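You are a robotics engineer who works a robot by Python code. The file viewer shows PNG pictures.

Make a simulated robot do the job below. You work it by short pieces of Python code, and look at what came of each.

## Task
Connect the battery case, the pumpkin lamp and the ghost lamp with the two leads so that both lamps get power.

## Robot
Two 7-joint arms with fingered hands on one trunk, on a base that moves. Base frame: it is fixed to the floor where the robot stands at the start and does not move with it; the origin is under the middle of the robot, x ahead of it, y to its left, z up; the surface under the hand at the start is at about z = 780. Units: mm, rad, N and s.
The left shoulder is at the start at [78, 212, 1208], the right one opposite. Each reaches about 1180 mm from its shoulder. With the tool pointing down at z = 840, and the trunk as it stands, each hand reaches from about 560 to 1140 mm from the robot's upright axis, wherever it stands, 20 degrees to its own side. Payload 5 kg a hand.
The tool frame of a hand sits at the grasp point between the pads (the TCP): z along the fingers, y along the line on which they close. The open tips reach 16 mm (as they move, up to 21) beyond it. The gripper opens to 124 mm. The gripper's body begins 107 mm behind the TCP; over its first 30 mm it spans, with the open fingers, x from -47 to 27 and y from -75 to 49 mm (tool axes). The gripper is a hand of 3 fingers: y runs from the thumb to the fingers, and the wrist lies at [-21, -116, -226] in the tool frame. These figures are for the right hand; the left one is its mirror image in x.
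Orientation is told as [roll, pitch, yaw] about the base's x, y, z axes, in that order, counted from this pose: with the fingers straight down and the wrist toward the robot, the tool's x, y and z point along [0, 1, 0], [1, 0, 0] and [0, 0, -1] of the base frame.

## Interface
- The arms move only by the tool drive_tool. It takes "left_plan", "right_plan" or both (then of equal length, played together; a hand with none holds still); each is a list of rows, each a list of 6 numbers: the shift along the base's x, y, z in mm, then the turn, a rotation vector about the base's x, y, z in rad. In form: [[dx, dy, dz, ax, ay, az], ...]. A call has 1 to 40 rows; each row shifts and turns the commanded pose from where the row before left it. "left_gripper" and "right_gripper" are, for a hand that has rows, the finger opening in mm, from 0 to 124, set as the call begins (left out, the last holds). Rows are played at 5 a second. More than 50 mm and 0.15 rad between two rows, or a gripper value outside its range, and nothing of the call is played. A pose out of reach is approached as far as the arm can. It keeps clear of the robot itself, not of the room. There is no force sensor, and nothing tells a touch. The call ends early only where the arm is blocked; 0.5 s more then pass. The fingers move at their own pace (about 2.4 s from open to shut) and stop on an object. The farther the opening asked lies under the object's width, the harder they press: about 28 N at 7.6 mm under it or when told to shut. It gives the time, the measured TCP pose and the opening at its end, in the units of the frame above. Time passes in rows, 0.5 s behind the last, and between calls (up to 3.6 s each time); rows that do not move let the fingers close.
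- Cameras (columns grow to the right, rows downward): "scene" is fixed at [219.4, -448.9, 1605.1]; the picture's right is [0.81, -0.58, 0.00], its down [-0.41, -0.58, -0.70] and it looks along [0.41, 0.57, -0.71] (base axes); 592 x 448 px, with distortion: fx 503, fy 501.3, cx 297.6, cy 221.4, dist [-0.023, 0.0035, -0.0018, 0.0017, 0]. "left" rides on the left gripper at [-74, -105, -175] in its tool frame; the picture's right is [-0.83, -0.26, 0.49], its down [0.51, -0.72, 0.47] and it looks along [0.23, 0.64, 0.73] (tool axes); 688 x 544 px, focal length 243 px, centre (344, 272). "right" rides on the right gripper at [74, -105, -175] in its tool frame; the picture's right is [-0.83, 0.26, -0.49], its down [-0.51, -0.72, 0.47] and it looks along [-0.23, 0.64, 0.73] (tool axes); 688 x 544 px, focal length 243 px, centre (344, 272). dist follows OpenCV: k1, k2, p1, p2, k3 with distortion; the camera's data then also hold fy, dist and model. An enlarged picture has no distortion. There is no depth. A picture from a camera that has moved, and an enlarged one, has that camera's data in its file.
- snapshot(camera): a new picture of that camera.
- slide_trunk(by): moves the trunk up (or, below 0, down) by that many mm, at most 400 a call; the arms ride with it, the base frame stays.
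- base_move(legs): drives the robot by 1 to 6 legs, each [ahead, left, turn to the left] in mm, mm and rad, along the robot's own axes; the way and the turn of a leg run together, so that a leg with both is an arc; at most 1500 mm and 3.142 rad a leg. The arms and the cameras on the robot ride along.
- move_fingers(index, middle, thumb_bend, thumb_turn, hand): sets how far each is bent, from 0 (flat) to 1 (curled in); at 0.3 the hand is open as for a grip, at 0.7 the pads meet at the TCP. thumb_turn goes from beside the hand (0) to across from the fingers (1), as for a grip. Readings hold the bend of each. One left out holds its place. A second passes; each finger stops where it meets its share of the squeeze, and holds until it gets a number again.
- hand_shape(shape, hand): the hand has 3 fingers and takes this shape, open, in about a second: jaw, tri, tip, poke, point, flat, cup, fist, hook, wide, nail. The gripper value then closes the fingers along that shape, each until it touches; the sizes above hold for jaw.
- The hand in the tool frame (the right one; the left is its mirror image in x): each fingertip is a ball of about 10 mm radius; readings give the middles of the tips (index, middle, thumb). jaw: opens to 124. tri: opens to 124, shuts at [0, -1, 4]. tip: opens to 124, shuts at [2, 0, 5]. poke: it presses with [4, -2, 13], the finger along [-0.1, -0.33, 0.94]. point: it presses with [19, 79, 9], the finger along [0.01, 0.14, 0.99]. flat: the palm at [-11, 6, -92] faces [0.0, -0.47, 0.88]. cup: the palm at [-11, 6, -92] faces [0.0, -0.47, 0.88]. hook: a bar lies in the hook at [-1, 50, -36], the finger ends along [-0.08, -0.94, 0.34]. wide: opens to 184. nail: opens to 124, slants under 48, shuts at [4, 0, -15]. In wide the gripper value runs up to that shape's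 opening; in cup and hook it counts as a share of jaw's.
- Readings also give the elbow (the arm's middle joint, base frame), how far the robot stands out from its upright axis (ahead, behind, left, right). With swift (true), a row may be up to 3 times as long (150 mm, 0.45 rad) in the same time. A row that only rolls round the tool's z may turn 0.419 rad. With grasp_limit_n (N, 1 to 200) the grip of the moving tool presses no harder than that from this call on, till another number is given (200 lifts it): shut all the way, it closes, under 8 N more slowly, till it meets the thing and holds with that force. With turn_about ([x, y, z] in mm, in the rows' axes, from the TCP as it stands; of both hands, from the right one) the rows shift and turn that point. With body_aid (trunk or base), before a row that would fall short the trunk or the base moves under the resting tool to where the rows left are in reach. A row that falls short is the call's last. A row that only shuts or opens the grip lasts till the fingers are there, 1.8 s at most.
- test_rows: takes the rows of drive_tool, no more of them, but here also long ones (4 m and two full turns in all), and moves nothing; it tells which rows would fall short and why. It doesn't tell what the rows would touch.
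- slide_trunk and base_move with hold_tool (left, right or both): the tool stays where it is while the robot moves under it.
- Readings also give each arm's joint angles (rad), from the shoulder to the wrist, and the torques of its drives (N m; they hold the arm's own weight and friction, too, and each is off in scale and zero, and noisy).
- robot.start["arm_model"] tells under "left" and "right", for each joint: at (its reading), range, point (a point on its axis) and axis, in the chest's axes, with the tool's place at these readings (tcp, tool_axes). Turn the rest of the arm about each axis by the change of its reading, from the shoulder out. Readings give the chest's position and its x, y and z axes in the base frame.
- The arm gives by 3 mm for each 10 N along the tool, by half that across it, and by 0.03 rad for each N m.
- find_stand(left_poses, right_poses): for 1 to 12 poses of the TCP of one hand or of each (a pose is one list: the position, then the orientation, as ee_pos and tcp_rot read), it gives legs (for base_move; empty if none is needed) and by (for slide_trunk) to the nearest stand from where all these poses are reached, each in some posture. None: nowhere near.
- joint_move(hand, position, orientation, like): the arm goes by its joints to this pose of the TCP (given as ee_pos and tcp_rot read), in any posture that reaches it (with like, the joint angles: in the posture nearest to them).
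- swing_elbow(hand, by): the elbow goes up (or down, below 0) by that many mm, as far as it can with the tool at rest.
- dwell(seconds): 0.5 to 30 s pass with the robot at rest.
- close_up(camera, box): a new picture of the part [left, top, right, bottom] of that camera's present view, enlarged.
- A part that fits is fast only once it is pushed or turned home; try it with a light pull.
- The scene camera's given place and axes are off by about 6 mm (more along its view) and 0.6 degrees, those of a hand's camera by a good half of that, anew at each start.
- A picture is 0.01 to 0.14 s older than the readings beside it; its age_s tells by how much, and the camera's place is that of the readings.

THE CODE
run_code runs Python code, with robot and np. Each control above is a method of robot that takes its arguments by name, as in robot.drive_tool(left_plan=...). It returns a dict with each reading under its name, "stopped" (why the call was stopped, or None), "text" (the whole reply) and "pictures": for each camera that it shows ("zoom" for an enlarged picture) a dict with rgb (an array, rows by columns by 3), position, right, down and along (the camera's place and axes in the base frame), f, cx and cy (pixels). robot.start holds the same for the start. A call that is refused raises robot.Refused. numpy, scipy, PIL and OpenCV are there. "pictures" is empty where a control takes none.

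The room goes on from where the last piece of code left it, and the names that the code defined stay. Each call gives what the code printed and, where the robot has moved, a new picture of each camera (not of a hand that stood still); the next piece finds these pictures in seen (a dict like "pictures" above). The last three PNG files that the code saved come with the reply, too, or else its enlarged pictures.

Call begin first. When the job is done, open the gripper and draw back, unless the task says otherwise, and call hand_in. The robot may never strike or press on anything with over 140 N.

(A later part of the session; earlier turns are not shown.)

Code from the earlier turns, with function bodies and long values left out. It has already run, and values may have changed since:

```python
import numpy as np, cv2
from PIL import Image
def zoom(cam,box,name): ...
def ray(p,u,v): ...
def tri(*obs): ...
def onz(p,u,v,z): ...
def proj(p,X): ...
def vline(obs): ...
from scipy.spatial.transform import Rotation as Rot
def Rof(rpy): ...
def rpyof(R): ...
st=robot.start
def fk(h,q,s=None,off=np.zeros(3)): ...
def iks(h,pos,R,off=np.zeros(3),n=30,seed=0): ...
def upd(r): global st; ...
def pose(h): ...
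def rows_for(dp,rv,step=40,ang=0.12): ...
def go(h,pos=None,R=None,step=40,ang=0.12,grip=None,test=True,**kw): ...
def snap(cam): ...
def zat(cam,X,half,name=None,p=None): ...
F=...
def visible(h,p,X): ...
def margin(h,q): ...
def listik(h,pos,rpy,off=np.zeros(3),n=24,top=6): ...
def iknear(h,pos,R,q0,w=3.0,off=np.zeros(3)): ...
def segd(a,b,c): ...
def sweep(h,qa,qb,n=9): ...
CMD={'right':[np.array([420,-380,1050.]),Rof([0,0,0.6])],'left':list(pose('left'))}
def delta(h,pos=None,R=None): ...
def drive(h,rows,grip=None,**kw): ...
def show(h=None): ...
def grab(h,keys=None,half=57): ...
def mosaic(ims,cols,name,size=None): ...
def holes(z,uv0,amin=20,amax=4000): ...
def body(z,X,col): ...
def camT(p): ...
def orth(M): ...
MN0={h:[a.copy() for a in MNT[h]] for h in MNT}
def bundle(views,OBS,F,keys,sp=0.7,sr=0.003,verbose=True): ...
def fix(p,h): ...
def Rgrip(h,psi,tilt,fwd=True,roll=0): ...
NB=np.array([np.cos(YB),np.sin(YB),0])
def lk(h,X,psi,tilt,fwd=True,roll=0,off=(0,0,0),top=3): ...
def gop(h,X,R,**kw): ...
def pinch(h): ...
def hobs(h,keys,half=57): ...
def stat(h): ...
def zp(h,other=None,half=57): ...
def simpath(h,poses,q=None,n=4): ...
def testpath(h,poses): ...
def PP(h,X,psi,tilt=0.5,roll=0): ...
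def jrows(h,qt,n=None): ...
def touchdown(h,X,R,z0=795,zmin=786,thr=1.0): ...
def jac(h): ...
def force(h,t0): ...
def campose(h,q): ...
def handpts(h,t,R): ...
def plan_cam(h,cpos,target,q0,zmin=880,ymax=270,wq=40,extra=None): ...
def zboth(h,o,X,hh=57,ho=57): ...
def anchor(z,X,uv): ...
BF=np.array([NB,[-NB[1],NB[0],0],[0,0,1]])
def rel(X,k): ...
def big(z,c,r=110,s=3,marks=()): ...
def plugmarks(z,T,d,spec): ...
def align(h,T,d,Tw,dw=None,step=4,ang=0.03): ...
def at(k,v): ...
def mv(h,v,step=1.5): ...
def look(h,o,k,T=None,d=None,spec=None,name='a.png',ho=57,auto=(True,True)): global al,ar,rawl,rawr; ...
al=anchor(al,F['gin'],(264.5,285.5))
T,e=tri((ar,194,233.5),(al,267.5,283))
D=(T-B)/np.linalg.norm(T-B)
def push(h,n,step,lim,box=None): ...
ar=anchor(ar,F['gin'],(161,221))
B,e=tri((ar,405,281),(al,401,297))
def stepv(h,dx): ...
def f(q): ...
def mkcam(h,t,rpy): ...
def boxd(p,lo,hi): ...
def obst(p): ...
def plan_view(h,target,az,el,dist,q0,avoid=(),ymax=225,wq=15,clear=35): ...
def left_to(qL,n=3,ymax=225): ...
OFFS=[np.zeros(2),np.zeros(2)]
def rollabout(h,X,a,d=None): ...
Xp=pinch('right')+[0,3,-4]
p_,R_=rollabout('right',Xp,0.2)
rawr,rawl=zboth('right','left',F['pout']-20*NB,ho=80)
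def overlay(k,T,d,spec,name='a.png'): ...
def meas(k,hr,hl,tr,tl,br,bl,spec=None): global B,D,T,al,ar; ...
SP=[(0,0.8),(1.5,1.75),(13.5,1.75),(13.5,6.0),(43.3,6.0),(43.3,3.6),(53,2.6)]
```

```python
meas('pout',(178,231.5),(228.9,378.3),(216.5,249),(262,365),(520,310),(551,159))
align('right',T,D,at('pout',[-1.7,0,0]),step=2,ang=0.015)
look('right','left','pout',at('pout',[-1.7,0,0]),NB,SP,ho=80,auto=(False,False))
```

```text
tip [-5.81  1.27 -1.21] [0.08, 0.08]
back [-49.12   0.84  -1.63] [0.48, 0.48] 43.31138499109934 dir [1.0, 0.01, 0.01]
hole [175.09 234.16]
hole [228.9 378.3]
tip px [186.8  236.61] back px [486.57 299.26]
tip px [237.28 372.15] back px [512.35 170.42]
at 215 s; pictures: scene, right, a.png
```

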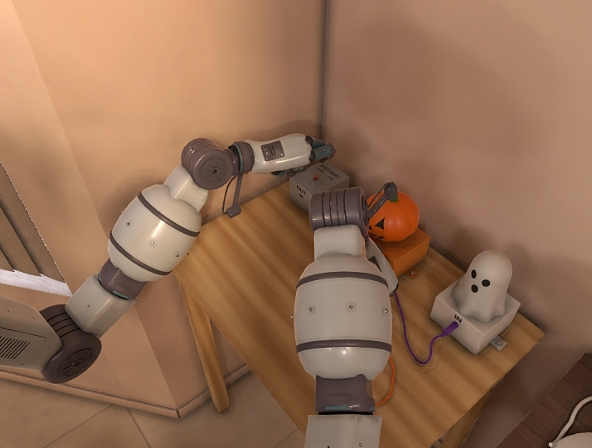

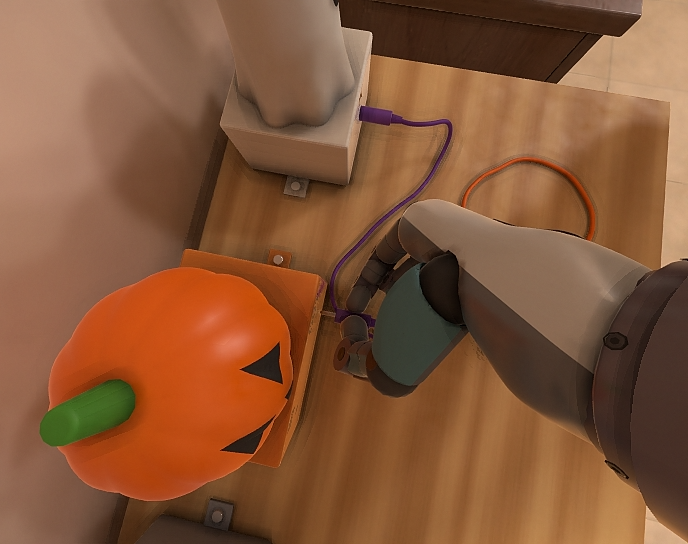

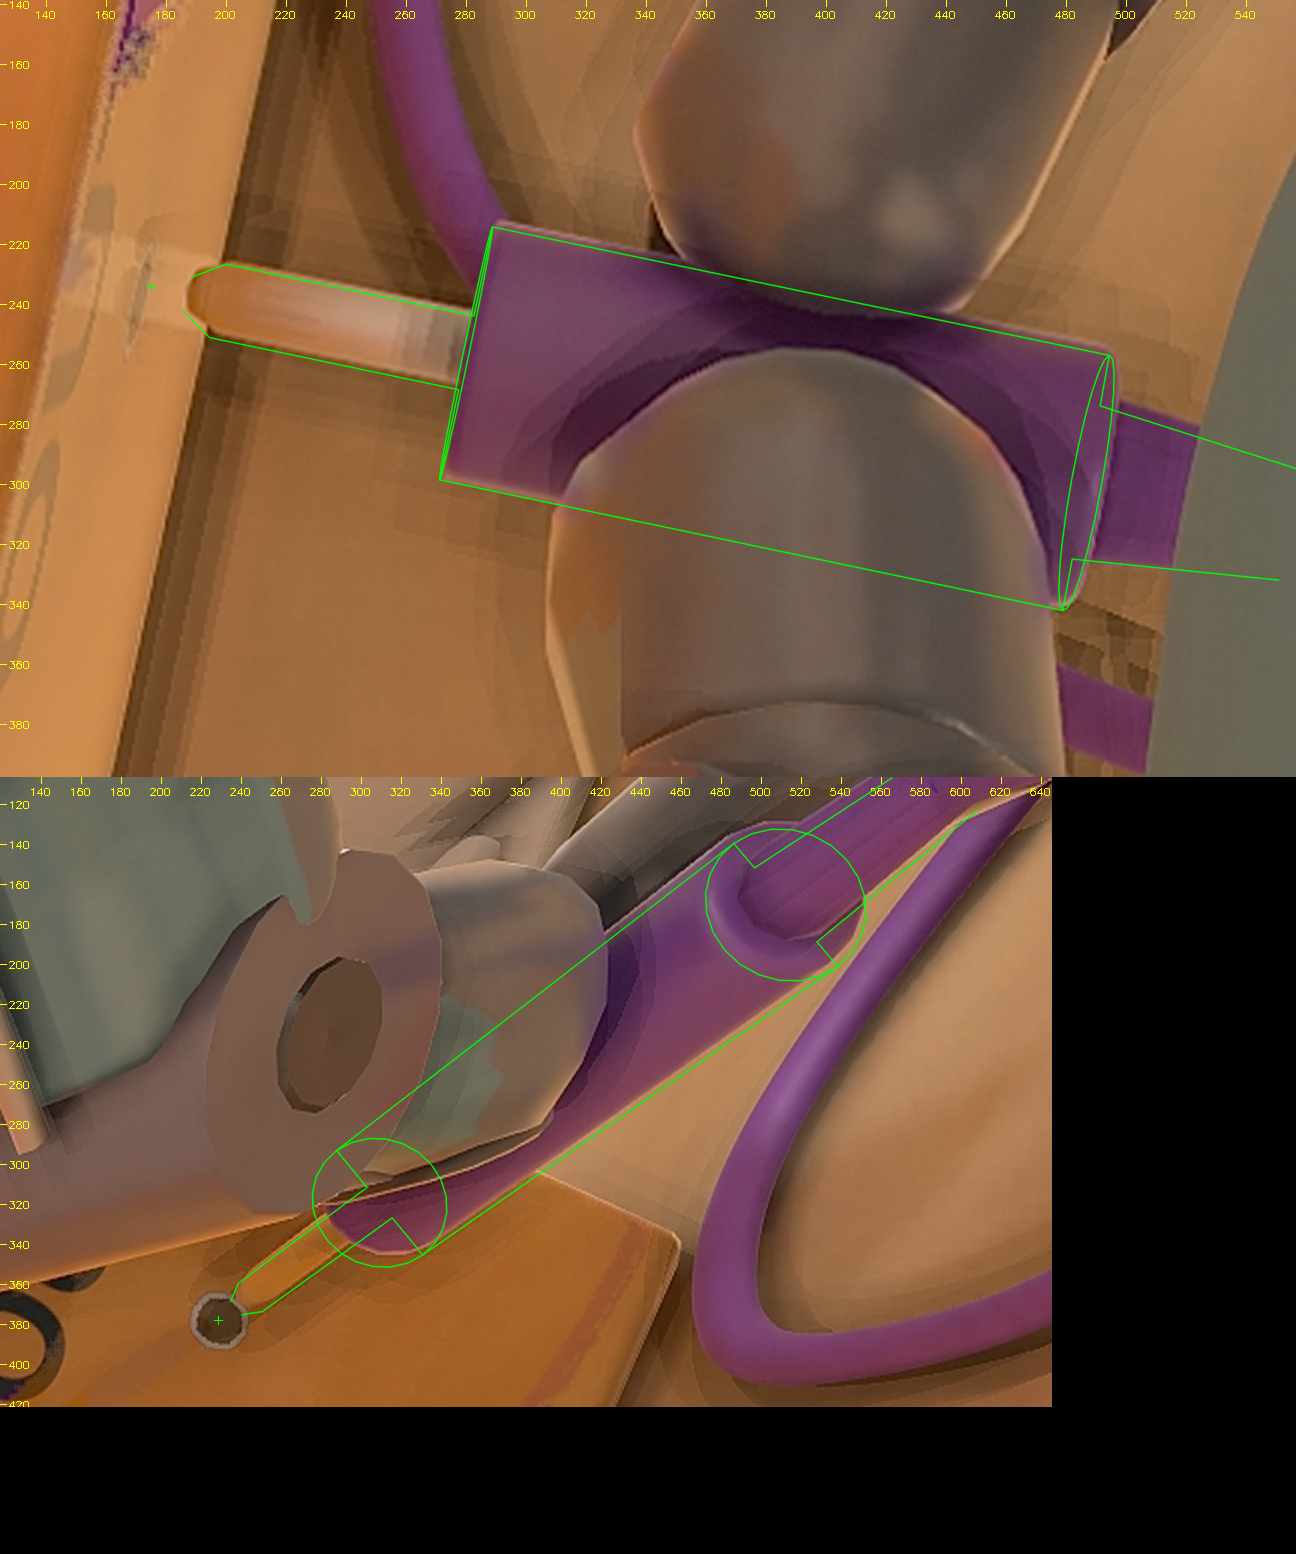

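```python
meas('pout',(171.5,238),(229,378.5),(186.5,237),(239,369),(488,298),(511,164))
v=rel(T,'pout');mv('right',[-1.2-v[0],-v[1],-v[2]],step=0.6)
tau0=np.array(st['right_joint torques'])
push('right',6,1.3,9)
look('right','left','pout',at('pout',[6,0,0]),NB,SP,ho=80,auto=(False,False))
```

```text
tip [-2.01 -0.53  0.12] [0.07, 0.07]
back [-45.3   -0.77   0.71] [0.19, 0.19] 43.30235896903086 dir [1.0, 0.006, -0.014]
0 [710.21 -18.8  823.58] [-0.01  0.05  0.15] [5.6, 9.0, -15.1] [2.4, -15.1, -17.0]
1 [711.51 -18.75 823.58] [-0.45 -0.05  0.55] [5.6, 9.0, -15.1] [2.4, -15.1, -17.0]
2 [712.81 -18.69 823.58] [-2.42  1.05  1.54] [5.6, 9.0, -15.1] [2.8, -16.1, -15.4]
3 [714.1  -18.63 823.58] [-2.63  2.51  0.7 ] [6.2, 8.9, -12.7] [3.2, -15.3, -16.2]
4 [715.4  -18.58 823.58] [-2.72  1.87  0.5 ] [6.2, 8.9, -12.7] [3.2, -15.3, -16.2]
5 [716.7  -18.52 823.58] [-2.81  2.49  1.02] [6.2, 8.9, -12.7] [3.2, -15.3, -16.2]
hole [171.17 234.63]
hole [229.  378.5]
tip px [129.76 225.99] back px [429.81 288.58]
tip px [200.51 399.39] back px [452.92 214.32]
at 220 s; pictures: scene, right, b.png, a.png
```

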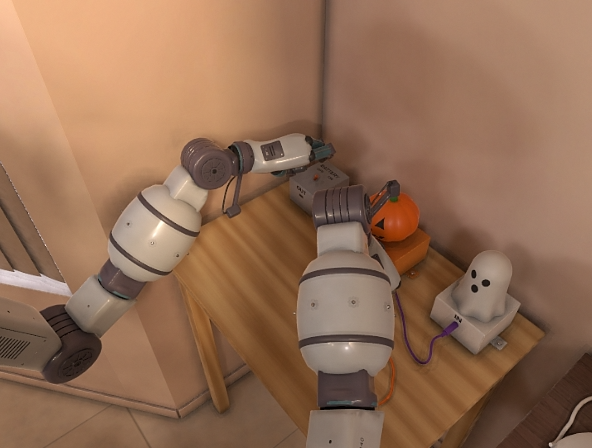

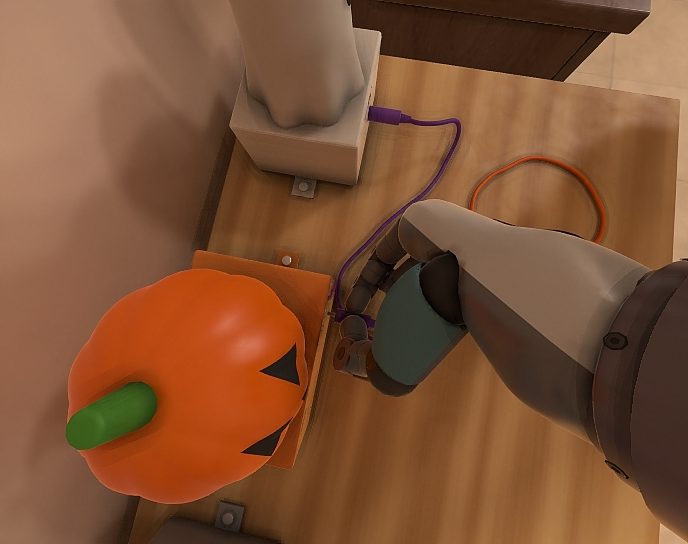

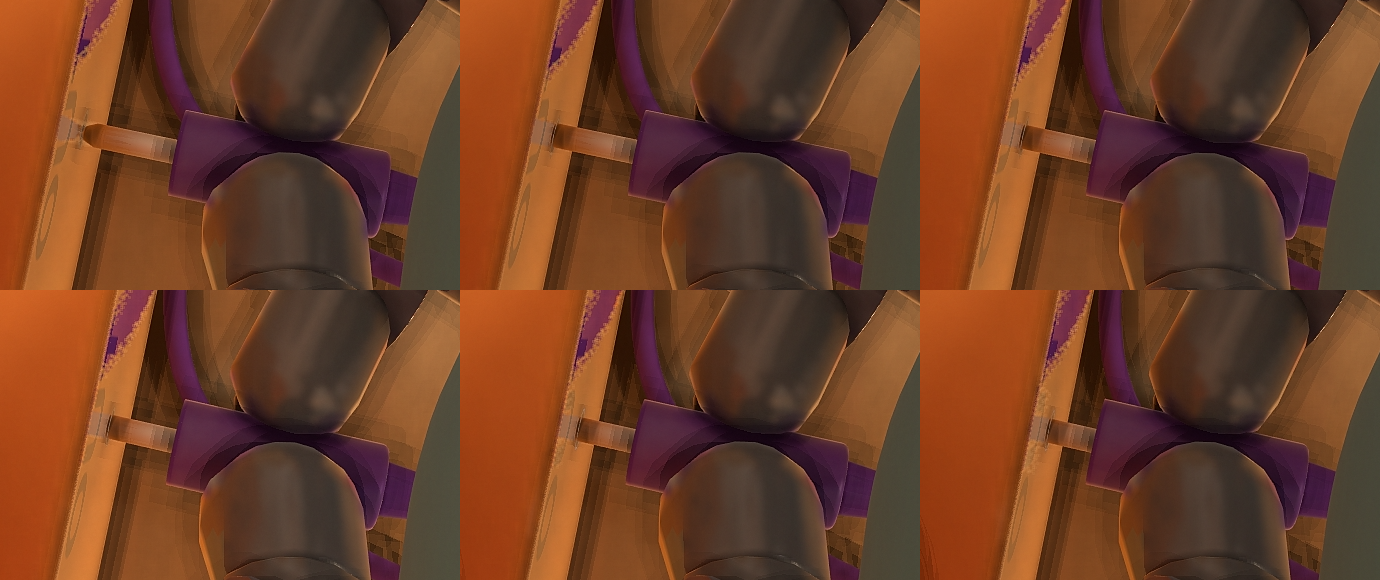

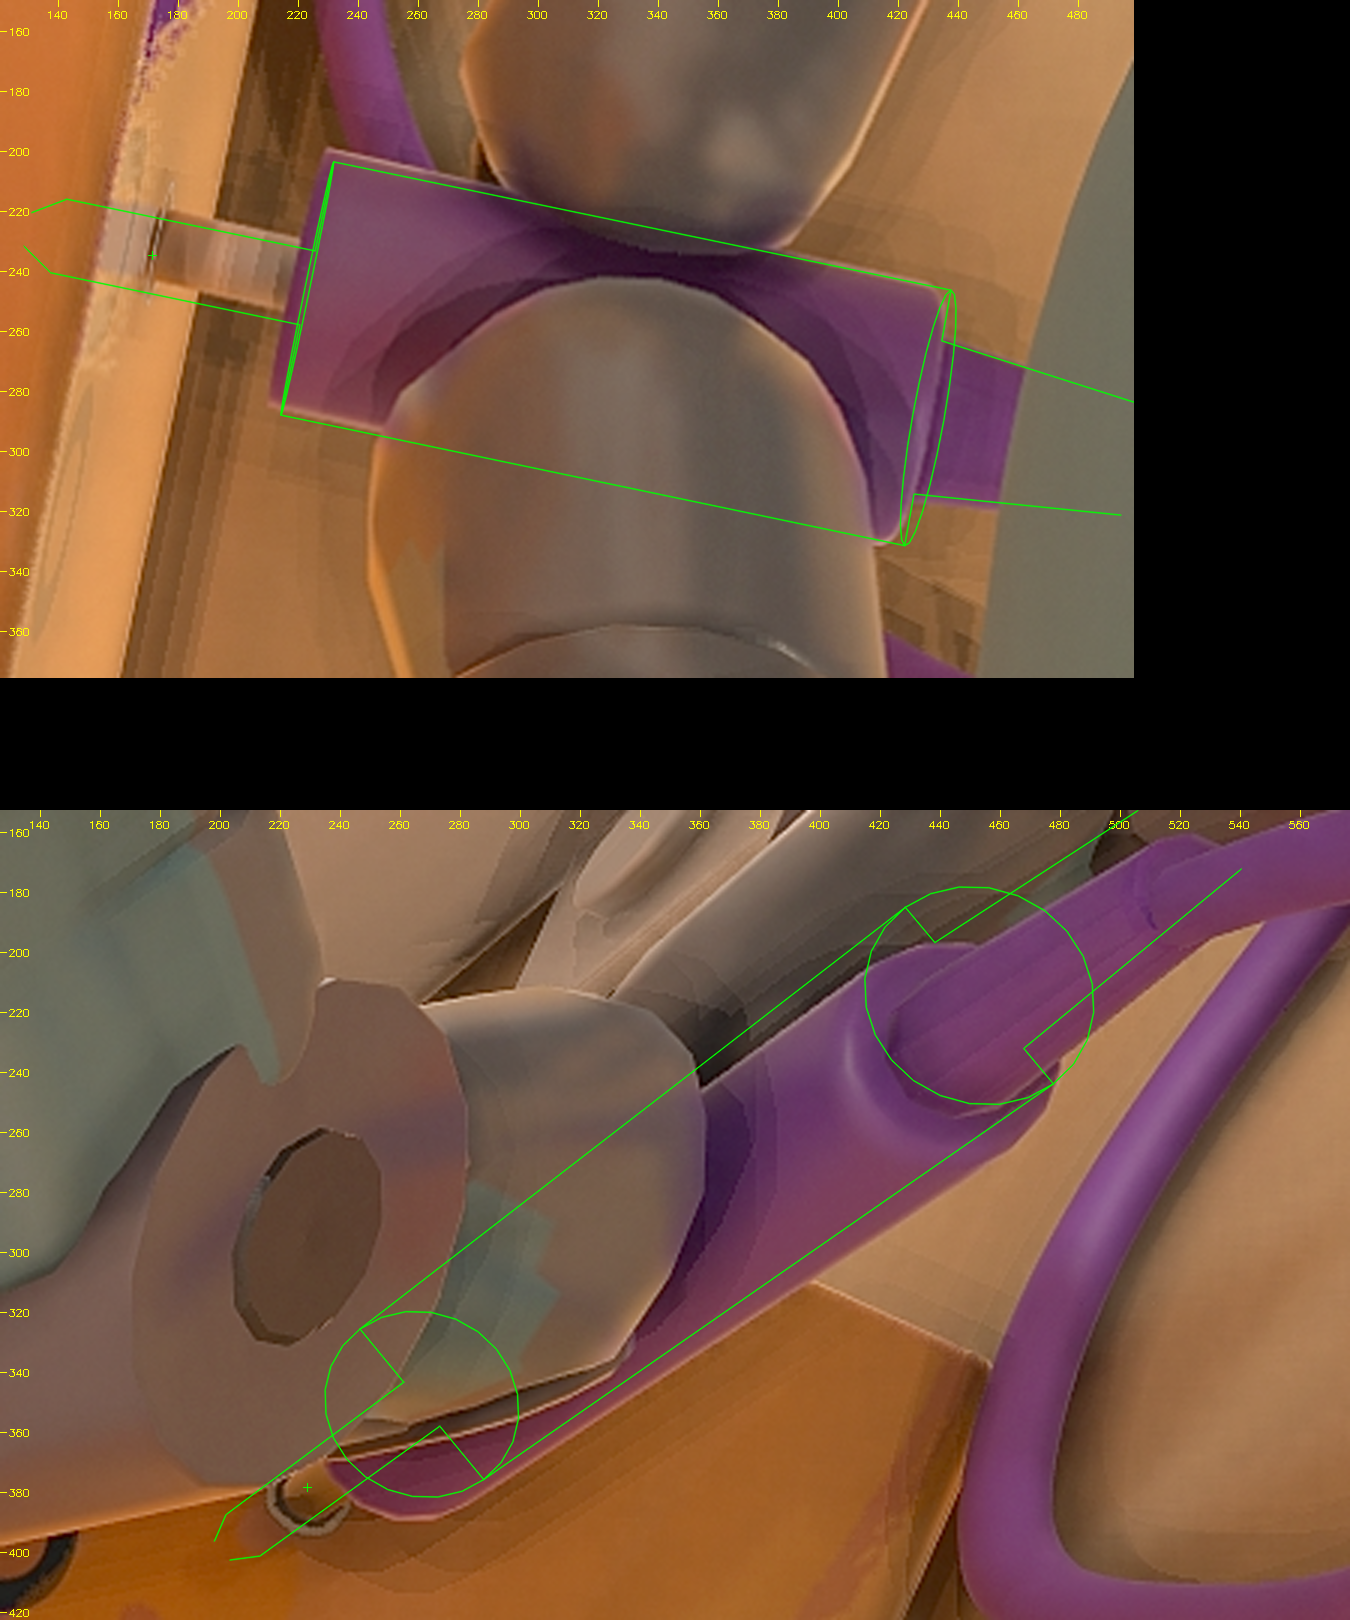

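```python
mv('right',[0,-0.2,0.6])
push('right',9,1.3,14)
look('right','left','pout',at('pout',[13.5,0,0]),NB,SP,ho=80,auto=(False,False))
```

```text
0 [718.01 -18.66 824.18] [-4.42  2.19  0.66] [6.2, 8.9, -12.7] [3.2, -15.3, -16.2]
1 [719.31 -18.61 824.18] [-5.29  1.9   0.61] [6.5, 9.2, -14.2] [3.2, -15.3, -16.2]
2 [720.61 -18.55 824.18] [-7.11  1.5   0.4 ] [6.5, 9.2, -14.2] [3.2, -15.3, -16.2]
3 [721.91 -18.49 824.18] [-6.99  1.94 -0.3 ] [6.5, 9.2, -14.2] [3.2, -15.3, -16.2]
4 [723.2  -18.44 824.18] [-10.09   1.77   1.52] [6.5, 9.2, -14.2] [1.0, -15.3, -16.0]
5 [724.5  -18.38 824.18] [-7.94  1.97  1.09] [6.5, 9.2, -14.2] [1.0, -15.3, -16.0]
6 [725.8  -18.32 824.18] [-8.36  2.3   1.37] [6.5, 9.2, -14.2] [3.5, -15.4, -16.0]
7 [727.1  -18.27 824.18] [-9.68  2.    0.01] [6.5, 9.2, -14.2] [3.5, -15.4, -16.0]
8 [728.4  -18.21 824.18] [-12.57   2.39   1.09] [6.5, 9.2, -14.2] [3.5, -15.4, -16.0]
hole [173.42 234.49]
hole [229.  378.5]
tip px [ 80.34 215.08] back px [379.84 277.53]
tip px [167.14 423.86] back px [400.06 253.07]
at 225 s; pictures: scene, right, b.png, a.png
```

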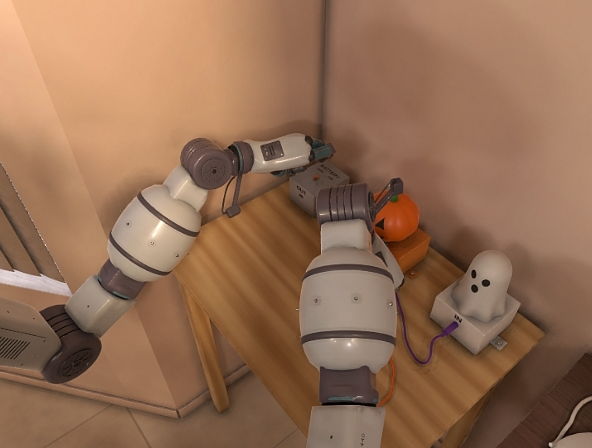

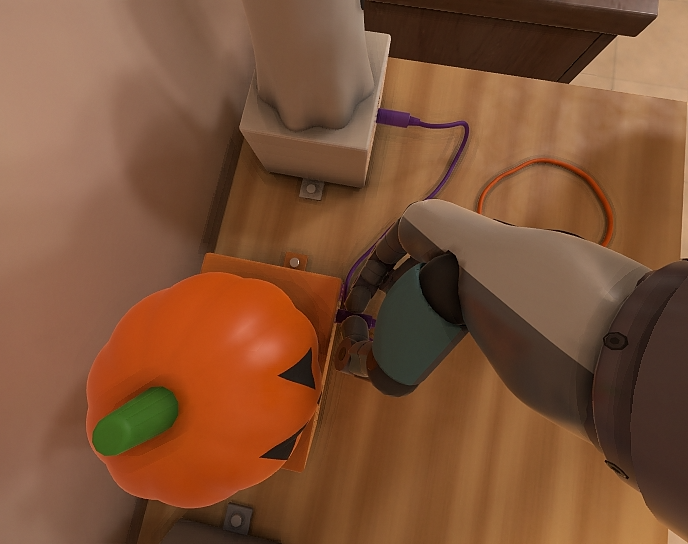

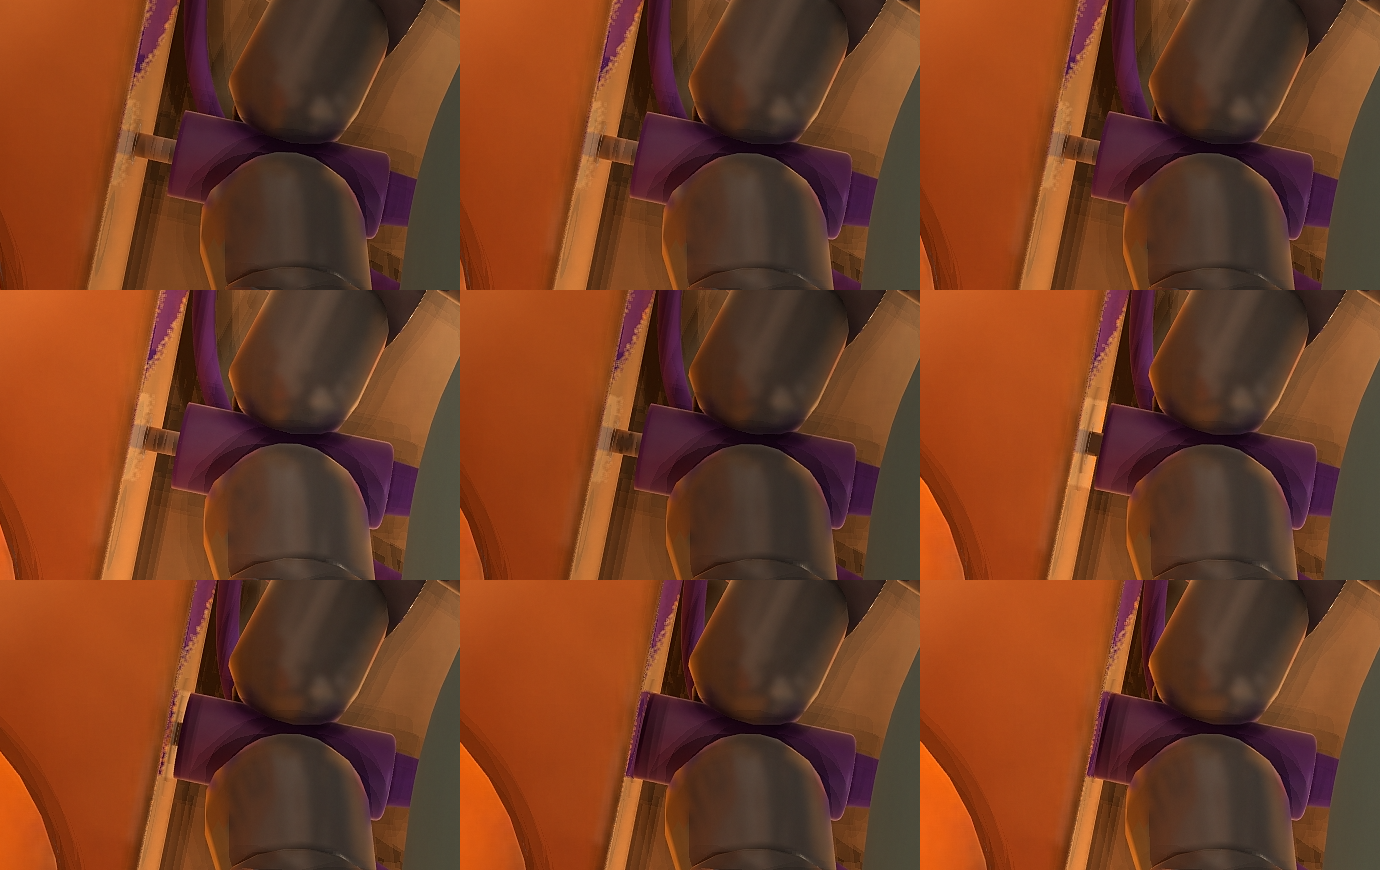

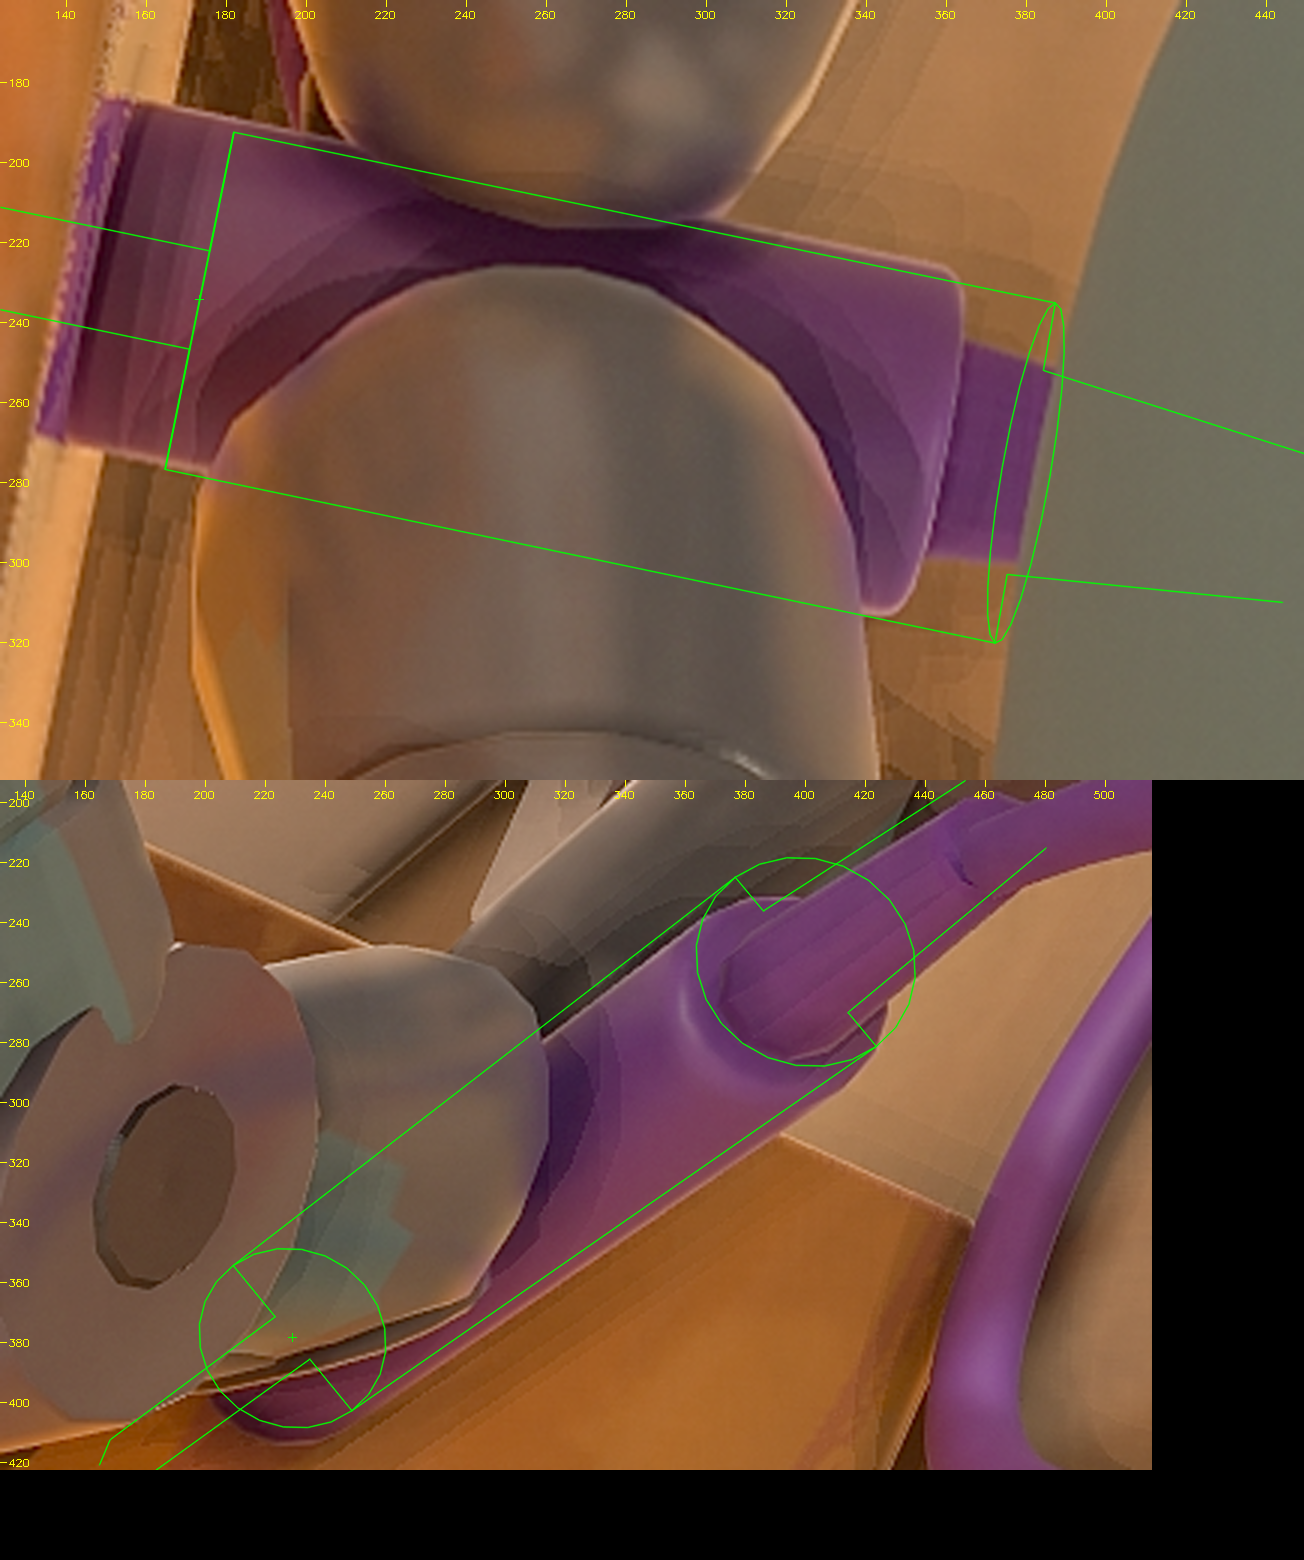

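```python
ims=[]
f=stepv('right',1.0)
for i in range(8):
    f=stepv('right',-1.2)
    if f[0]>2.0:break
mosaic(ims,3,'a.png')
mv('right',[1.5,0,0])
drive('right',[[0]*6]*6,26);stat('right');a=zp('right')['rgb']
t,R=CMD['right'];go('right',t-25*R[:,2],step=5)
go('right',CMD['right'][0]+[-50,0,40],step=15)
c=zat('left',F['pout']-20*NB,70,p=fix(snap('left'),'left'))['rgb']
mosaic([a,c],2,'b.png')
p_,R_=PP('right',[560,-110,930],70,0.3);go('right',p_,R_);show('right')
```

```text
[729.4  -18.17 824.18] [-14.98   1.24  -0.62] 1.0
[728.2  -18.22 824.18] [-12.09   1.68  -0.64] 1.0
[727.   -18.27 824.18] [-10.87   2.23  -1.02] 1.0
[725.8  -18.32 824.18] [-6.23  2.94 -0.72] 0.9
[724.6  -18.38 824.18] [-4.03  1.48 -0.57] 0.9
[723.4  -18.43 824.18] [-0.34  2.33 -0.51] 0.9
[722.21 -18.48 824.18] [-0.17  1.61 -0.64] 0.9
[721.01 -18.53 824.18] [ 2.96  2.3  -0.37] 0.8
pinch [722.51 -18.47 824.18] fk-cmd [-2.8   0.42  0.93] rd-cmd [-1.71  0.4   1.22] tau [38.99 -5.22  7.95 10.92 -0.94 -0.1   0.08] tips [4.9, 23.1, -15.0] [3.0, -23.3, -16.9] gap 26.8
right cmd [ 560.21 -109.43  914.49] [0.3, 0.0, -0.349] read [ 557.5 -109.7  916.8] [0.301, -0.003, -0.347] gap 26.8 elbow [ 307. -564. 1003.] q [ 1.51  0.68 -1.13  2.21  0.55 -1.67  1.7 ]
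at 237 s; pictures: scene, right, a.png, b.png
```

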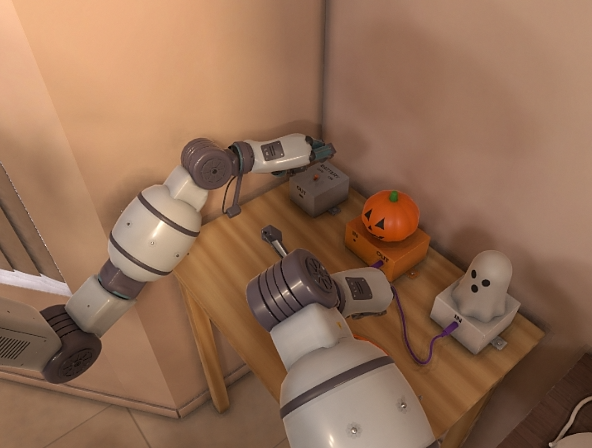

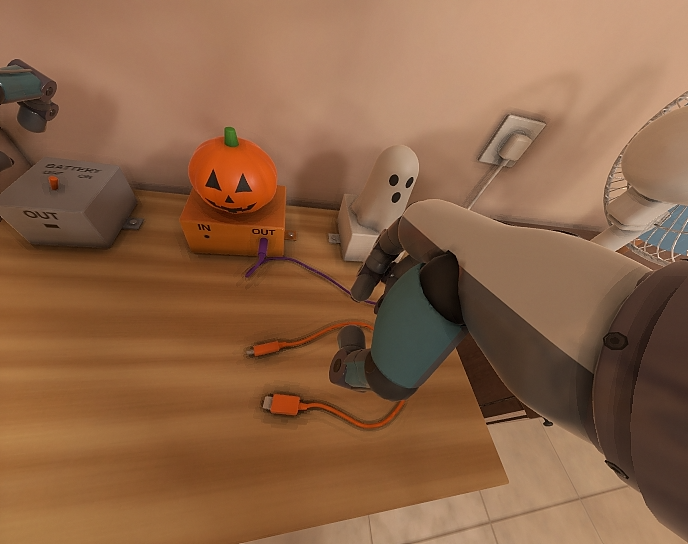

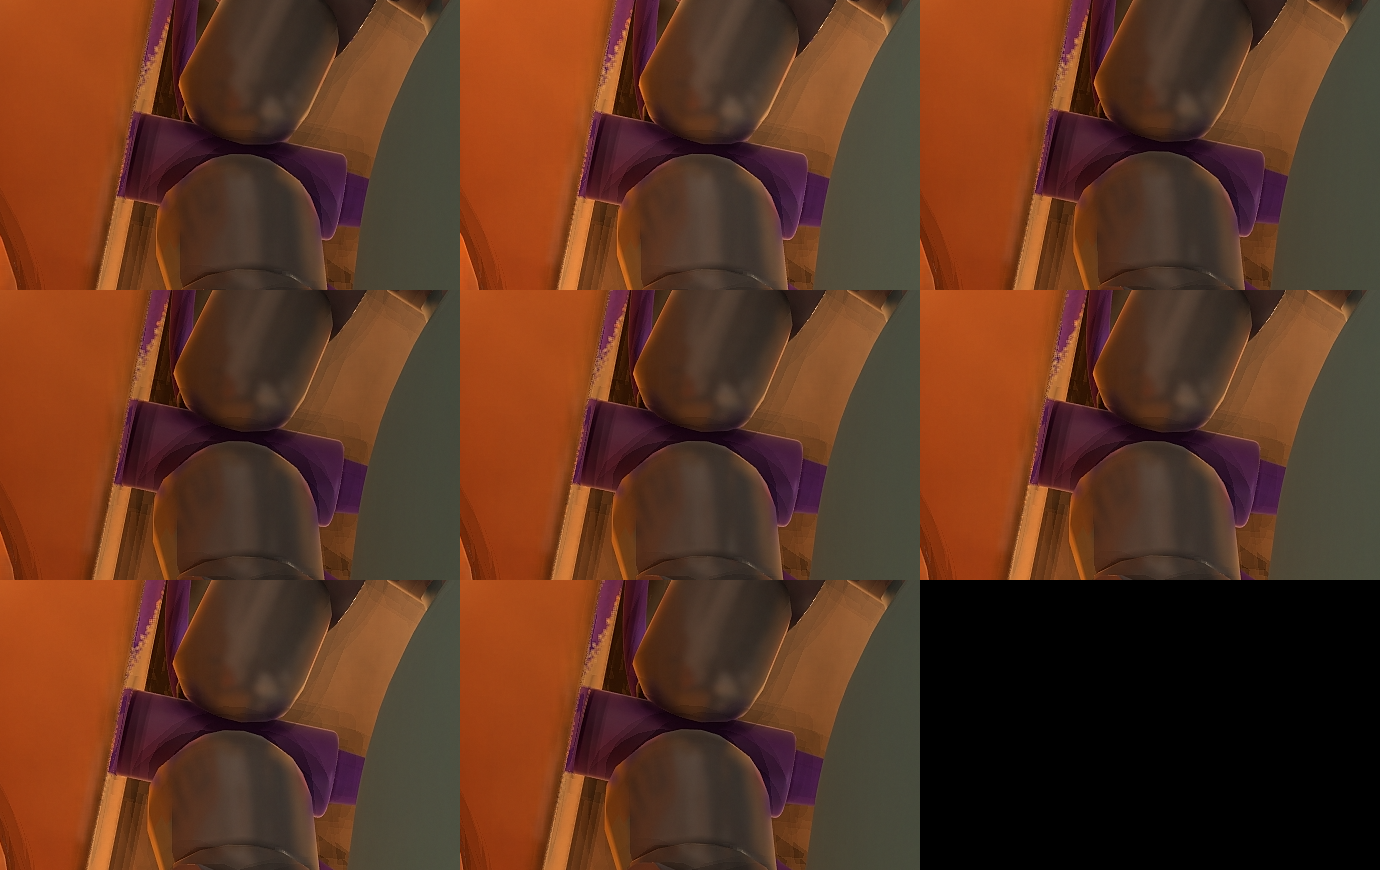

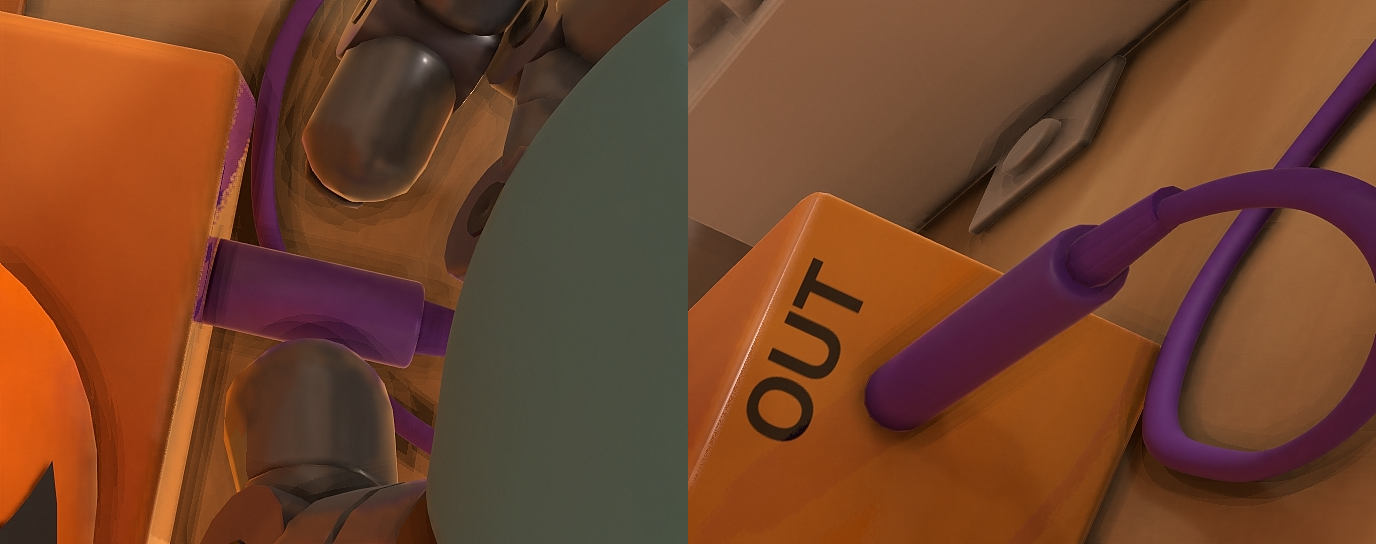

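```python
Lc=mkcam('left',[683.5,174.4,1034],[0,0,0]);t_=np.array([620,40,1020.]);R_=Rof([1.3,0,0])
for n,uv in [('tip',(543,280)),('DIP',(533,251)),('PIP',(547,209)),('PIPout',(530,197)),('MCP',(672,160)),('MCPout',(660,145)),('thumbDIP',(672,380))]:
    o,d=ray(Lc,*uv);o=R_.T@(o-t_);d=R_.T@d;print(n,o+d*(10-o[0])/d[0])
q0=np.array([0.96,0.2,-0.34,1.75,-0.36,-1.75,1.96])
for X in [(600,60,790),(560,200,790)]:
    for ps in [0,20,40,60,90]:
        p_,R_=PP('left',X,ps,0.5);best=None
        for qq in [q0,np.array([1.6,0.3,-1.3,1.6,0.5,-1.9,2.8]),np.array([2.1,0.3,-2,1.5,1,-1.6,2.9])]:
            q,e=iknear('left',p_,R_,qq,w=1.0)
            if best is None or (e<0.5)*margin('left',q)-e*.01>(best[1]<0.5)*margin('left',best[0])-best[1]*.01:best=(q,e)
        q,e=best;P_=fk('left',q)[2];print(X,ps,q,'e %.1f m %.2f'%(e,margin('left',q)),P_[3].round(),P_[5].round())
```

```text
tip [ 10.    18.14 -10.05]
DIP [ 10.    37.39 -18.48]
PIP [ 10.    56.42 -42.63]
PIPout [ 10.    71.78 -42.72]
MCP [ 10.    37.3  -93.72]
MCPout [ 10.    48.26 -98.31]
thumbDIP [ 10.   -47.3  -16.24]
(600, 60, 790) 0 [ 0.86  0.14 -0.55  1.9  -0.56 -2.    1.97] e 0.0 m 0.01 [156. 179. 768.] [477. -56. 963.]
(600, 60, 790) 20 [ 0.83 -0.17 -0.33  1.75 -0.96 -2.01  1.98] e 0.0 m 0.00 [147.  41. 771.] [524. -91. 963.]
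(600, 60, 790) 40 [ 0.9  -0.4  -0.09  1.57 -1.25 -2.01  2.14] e 1.6 m 0.00 [165. -58. 813.] [ 579. -107.  962.]
(600, 60, 790) 60 [ 0.94 -0.4  -0.    1.47 -1.23 -2.01  2.42] e 62.4 m 0.00 [183. -55. 821.] [610. -86. 935.]
(600, 60, 790) 90 [ 1.8  -0.4   1.67  0.55 -2.09 -2.01  3.  ] e 115.9 m 0.00 [ 403.  -22. 1075.] [821.   6. 931.]
(560, 200, 790) 0 [ 0.71  0.33 -0.36  2.07 -0.42 -1.92  1.9 ] e 0.0 m 0.09 [ 89. 276. 766.] [437.  84. 963.]
(560, 200, 790) 20 [ 0.74  0.06 -0.23  1.95 -0.78 -2.01  1.9 ] e 0.0 m 0.00 [109. 152. 749.] [484.  49. 963.]
(560, 200, 790) 40 [ 0.82 -0.21 -0.03  1.8  -1.11 -2.01  1.98] e 0.0 m 0.00 [141.  33. 771.] [540.  32. 963.]
(560, 200, 790) 60 [ 0.95 -0.4   0.21  1.63 -1.37 -2.01  2.17] e 1.9 m 0.00 [187. -48. 820.] [598.  36. 962.]
(560, 200, 790) 90 [ 1.16 -0.4   0.52  1.36 -1.4  -2.01  2.61] e 80.5 m 0.00 [260. -39. 867.] [675. 105. 928.]
at 237 s; pictures: none, as the robot has not moved
```

```python
qL=iknear('left',np.array([620,170,1010.]),[0.1,-0.35,-0.1],np.array([1.0,0.1,0.05,2.1,0.2,-1.5,-0.1]))[0]
sweep('left',st['left_joint angles'],qL,4)
go('left',CMD['left'][0]+[-15,-10,30],step=15)
left_to(qL,3);show('left')
go('right',[500,-150,1000],[0.2,0,0]);show('right')
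```

```text
0.00 tcp [749. 229. 920.] wrist [ 513.  261. 1009.] elbow [141. 228. 770.] fan 703 [ 0.7  -0.6  -0.71]
0.33 tcp [716. 198. 951.] wrist [ 496.  234. 1073.] elbow [165. 218. 779.] fan 665 [ 0.48 -0.53 -0.55]
0.67 tcp [673. 180. 981.] wrist [ 470.  210. 1131.] elbow [189. 208. 788.] fan 643 [ 0.28 -0.45 -0.34]
1.00 tcp [ 620.  170. 1010.] wrist [ 434.  187. 1183.] elbow [212. 199. 800.] fan 631 [ 0.1  -0.35 -0.1 ]
elbow [165. 240. 782.] [167. 230. 781.] 321.6
elbow [189. 233. 793.] [190. 220. 790.] 304.6
elbow [209. 231. 804.] [214. 199. 800.] 301.6
  -> [210. 232. 806.]
left cmd [ 620.14  170.91 1009.17] [0.104, -0.352, -0.097] read [ 621.1  171.9 1010.5] [0.105, -0.354, -0.101] gap 30.4 elbow [210. 232. 806.] q [ 0.98  0.21  0.02  2.23  0.19 -1.68 -0.  ]
right cmd [ 500. -150. 1000.] [0.2, 0.0, 0.0] read [ 495.8 -150.8 1002.6] [0.202, -0.003, -0.005] gap 26.8 elbow [ 284. -625. 1072.] q [ 1.63  0.84 -1.03  2.36  0.87 -1.6   1.38]
at 243 s; pictures: scene, right, left
```

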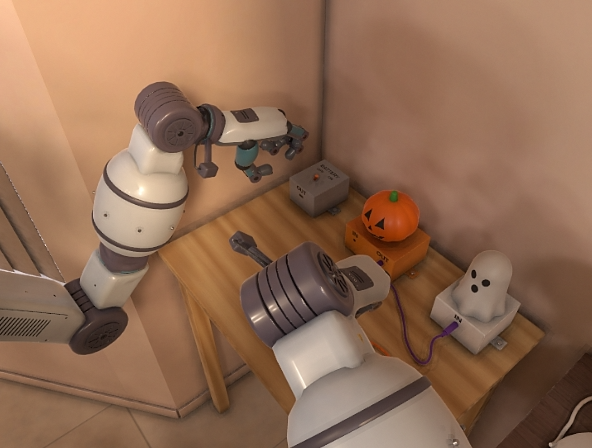

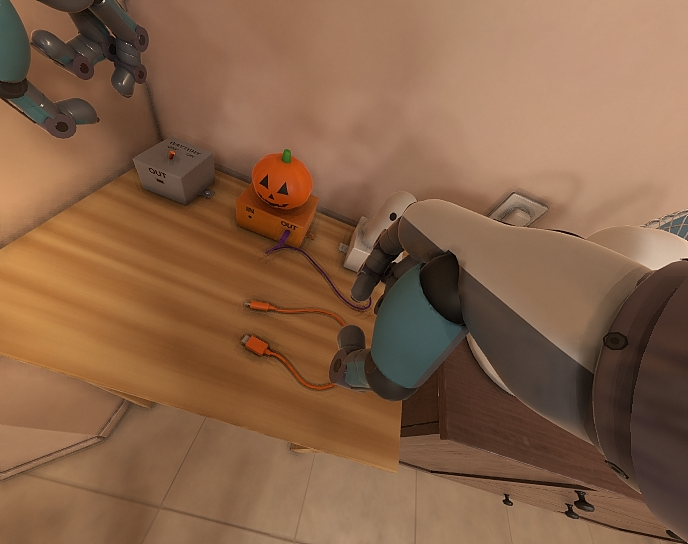

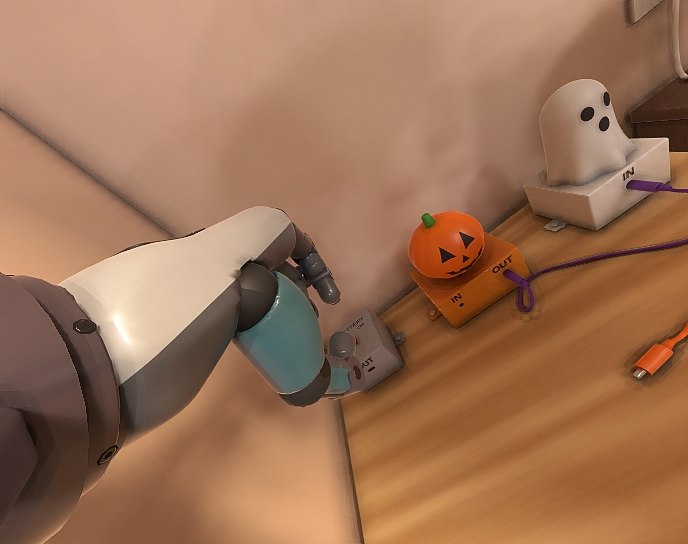

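```python
b0=np.array(st['robot x, y, heading'])
r=upd(robot.base_move(legs=[[0,-230,0]]));print(st['robot x, y, heading'],st['stands out'])
def resync(h):
    t,R,_=fk(h,st[h+'_joint angles']);t2,R2_=pose(h)
    c,Rc=camT(snap(h));R3_=orth(Rc@MN0[h][1].T);t3=c-R3_@np.array([74 if h=='right' else -74,-105,-175.])
    CMD[h]=[(t+t2+t3)/3,orth(R+R2_+R3_)]
resync('left');resync('right');show()
```

```text
[-112.5, -310.3, -0.002] [788.0, 270.0, 380.0, 635.0]
left cmd [ 621.06  -57.47 1010.76] [0.1, -0.35, -0.1] read [ 620.7  -58.2 1010.8] [0.1, -0.35, -0.1] gap 30.4 elbow [212.   2. 807.] q [ 0.98  0.21  0.02  2.23  0.19 -1.68 -0.  ]
right cmd [ 496.74 -380.17 1002.39] [0.204, 0.001, -0.006] read [ 496.3 -379.8 1001.2] [0.204, 0.002, -0.004] gap 26.8 elbow [ 286. -856. 1072.] q [ 1.63  0.84 -1.03  2.36  0.88 -1.6   1.38]
at 246 s; pictures: scene, right, left
```

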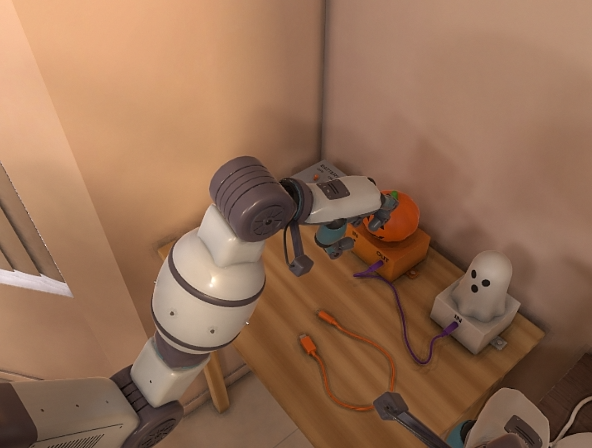

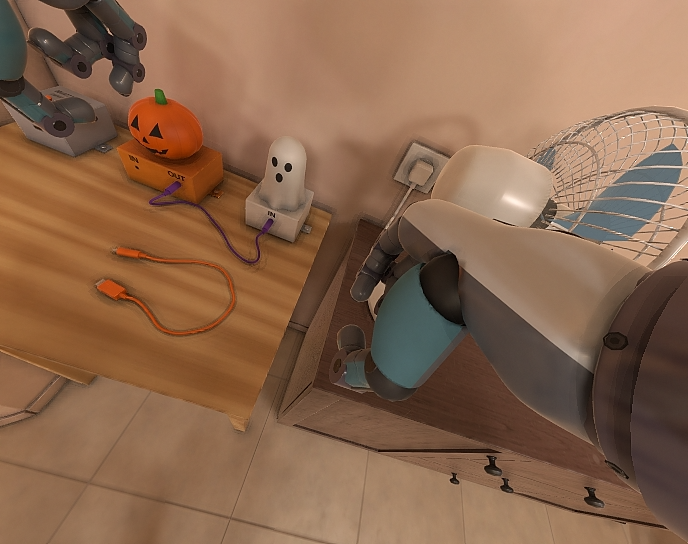

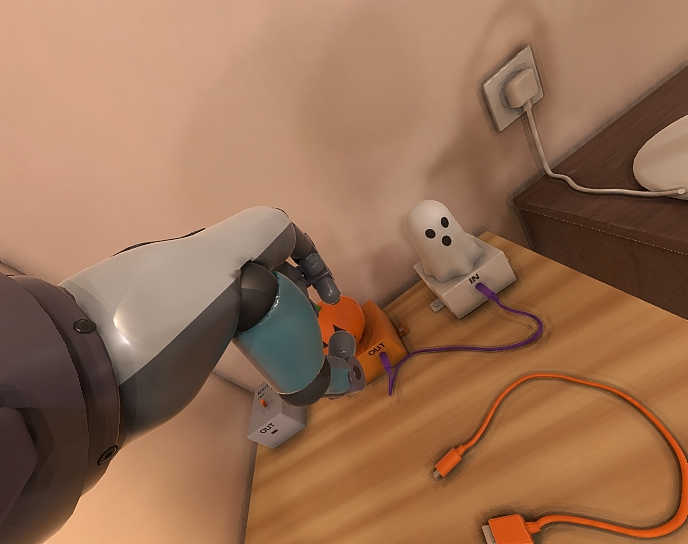

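```python
Ln=fix(seen['left'],'left');Rn=fix(seen['right'],'right')
F['OB']=onz(Ln,448,463,787);F['OU']=onz(Ln,510,530,787)
print(F['OB'],F['OU'],onz(Rn,130,252,787),onz(Rn,112,289,787))
F['gm'],e=tri((Ln,446,240),(Rn,279,178));print(F['gm'],e)
F['ge'],e=tri((Ln,431,233),(Rn,275,163));print(F['ge'],e)
views2=[]
def grab2(h,keys):
    p=fix(snap(h),h);out={}
    for k in keys:
        if visible(h,p,F[k]): out[k]=zat(h,F[k],57,p=p)
    views2.append(dict(h=h,p=p,z=out,cmd=[c.copy() for c in CMD[h]]));return list(out)
KEYS=['usb','pin','gm','ge','OB','OU']
print(grab2('right',KEYS),grab2('left',KEYS))
for pos,rpy in [([600,60,960],[0,-0.1,0]),([600,120,900],[0,0,-0.6]),([620,150,900],[0,-0.3,0.2]),([640,230,930],[0,-0.3,0.4]),([560,30,900],[0,0,-0.2])]:
    try: r=go('left',pos,rpy,step=25,ang=0.08)
    except Exception as e: print(pos,e);continue
    print(grab2('left',KEYS));show('left')
    if r['stopped'] or st['left_elbow'][1]>230:break
mosaic([v['p']['rgb'] for v in views2[2:]],3,'a.png',(516,408))
```

```text
[579.11 -30.82 787.  ] [515.78 -59.59 787.  ] [580.9  -30.59 787.  ] [514.63 -57.87 787.  ]
[ 765.4  -198.82  910.07] [0.1, 0.1]
[ 768.53 -187.42  933.22] [0.06, 0.06]
['usb', 'pin', 'gm', 'ge', 'OB', 'OU'] ['gm', 'ge', 'OB']
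['pin', 'gm', 'ge', 'OB', 'OU']
left cmd [600.  60. 960.] [0.0, -0.1, 0.0] read [601.   57.8 957.8] [-0.003, -0.103, -0.003] gap 30.4 elbow [203.  54. 811.] q [ 0.97  0.3   0.22  2.08  0.37 -1.83 -0.03]
['gm', 'ge', 'OB', 'OU']
left cmd [600. 120. 900.] [0.0, 0.0, -0.6] read [601.  119.2 900.4] [0.004, -0.002, -0.605] gap 30.4 elbow [170. 152. 851.] q [ 0.95  0.54  0.22  1.8   0.91 -1.76 -0.51]
['pin', 'OB']
left cmd [620. 150. 900.] [-0.0, -0.3, 0.2] read [619.2 147.4 899.3] [0.001, -0.301, 0.203] gap 30.4 elbow [121.  67. 783.] q [ 0.78  0.32  0.32  2.05  0.29 -1.44  0.02]
['usb', 'pin']
left cmd [640. 230. 930.] [-0.0, -0.3, 0.4] read [640.2 227.9 929.6] [-0.003, -0.3, 0.397] gap 30.4 elbow [157.  84. 809.] q [ 0.88  0.37  0.36  1.94  0.18 -1.46  0.1 ]
['gm', 'ge', 'OB', 'OU']
left cmd [560.  30. 900.] [-0.0, 0.0, -0.2] read [560.5  26.5 900. ] [0.006, 0.001, -0.205] gap 30.5 elbow [153.  73. 800.] q [ 0.86  0.35  0.18  2.11  0.52 -1.83 -0.1 ]
at 255 s; pictures: scene, left, a.png
```

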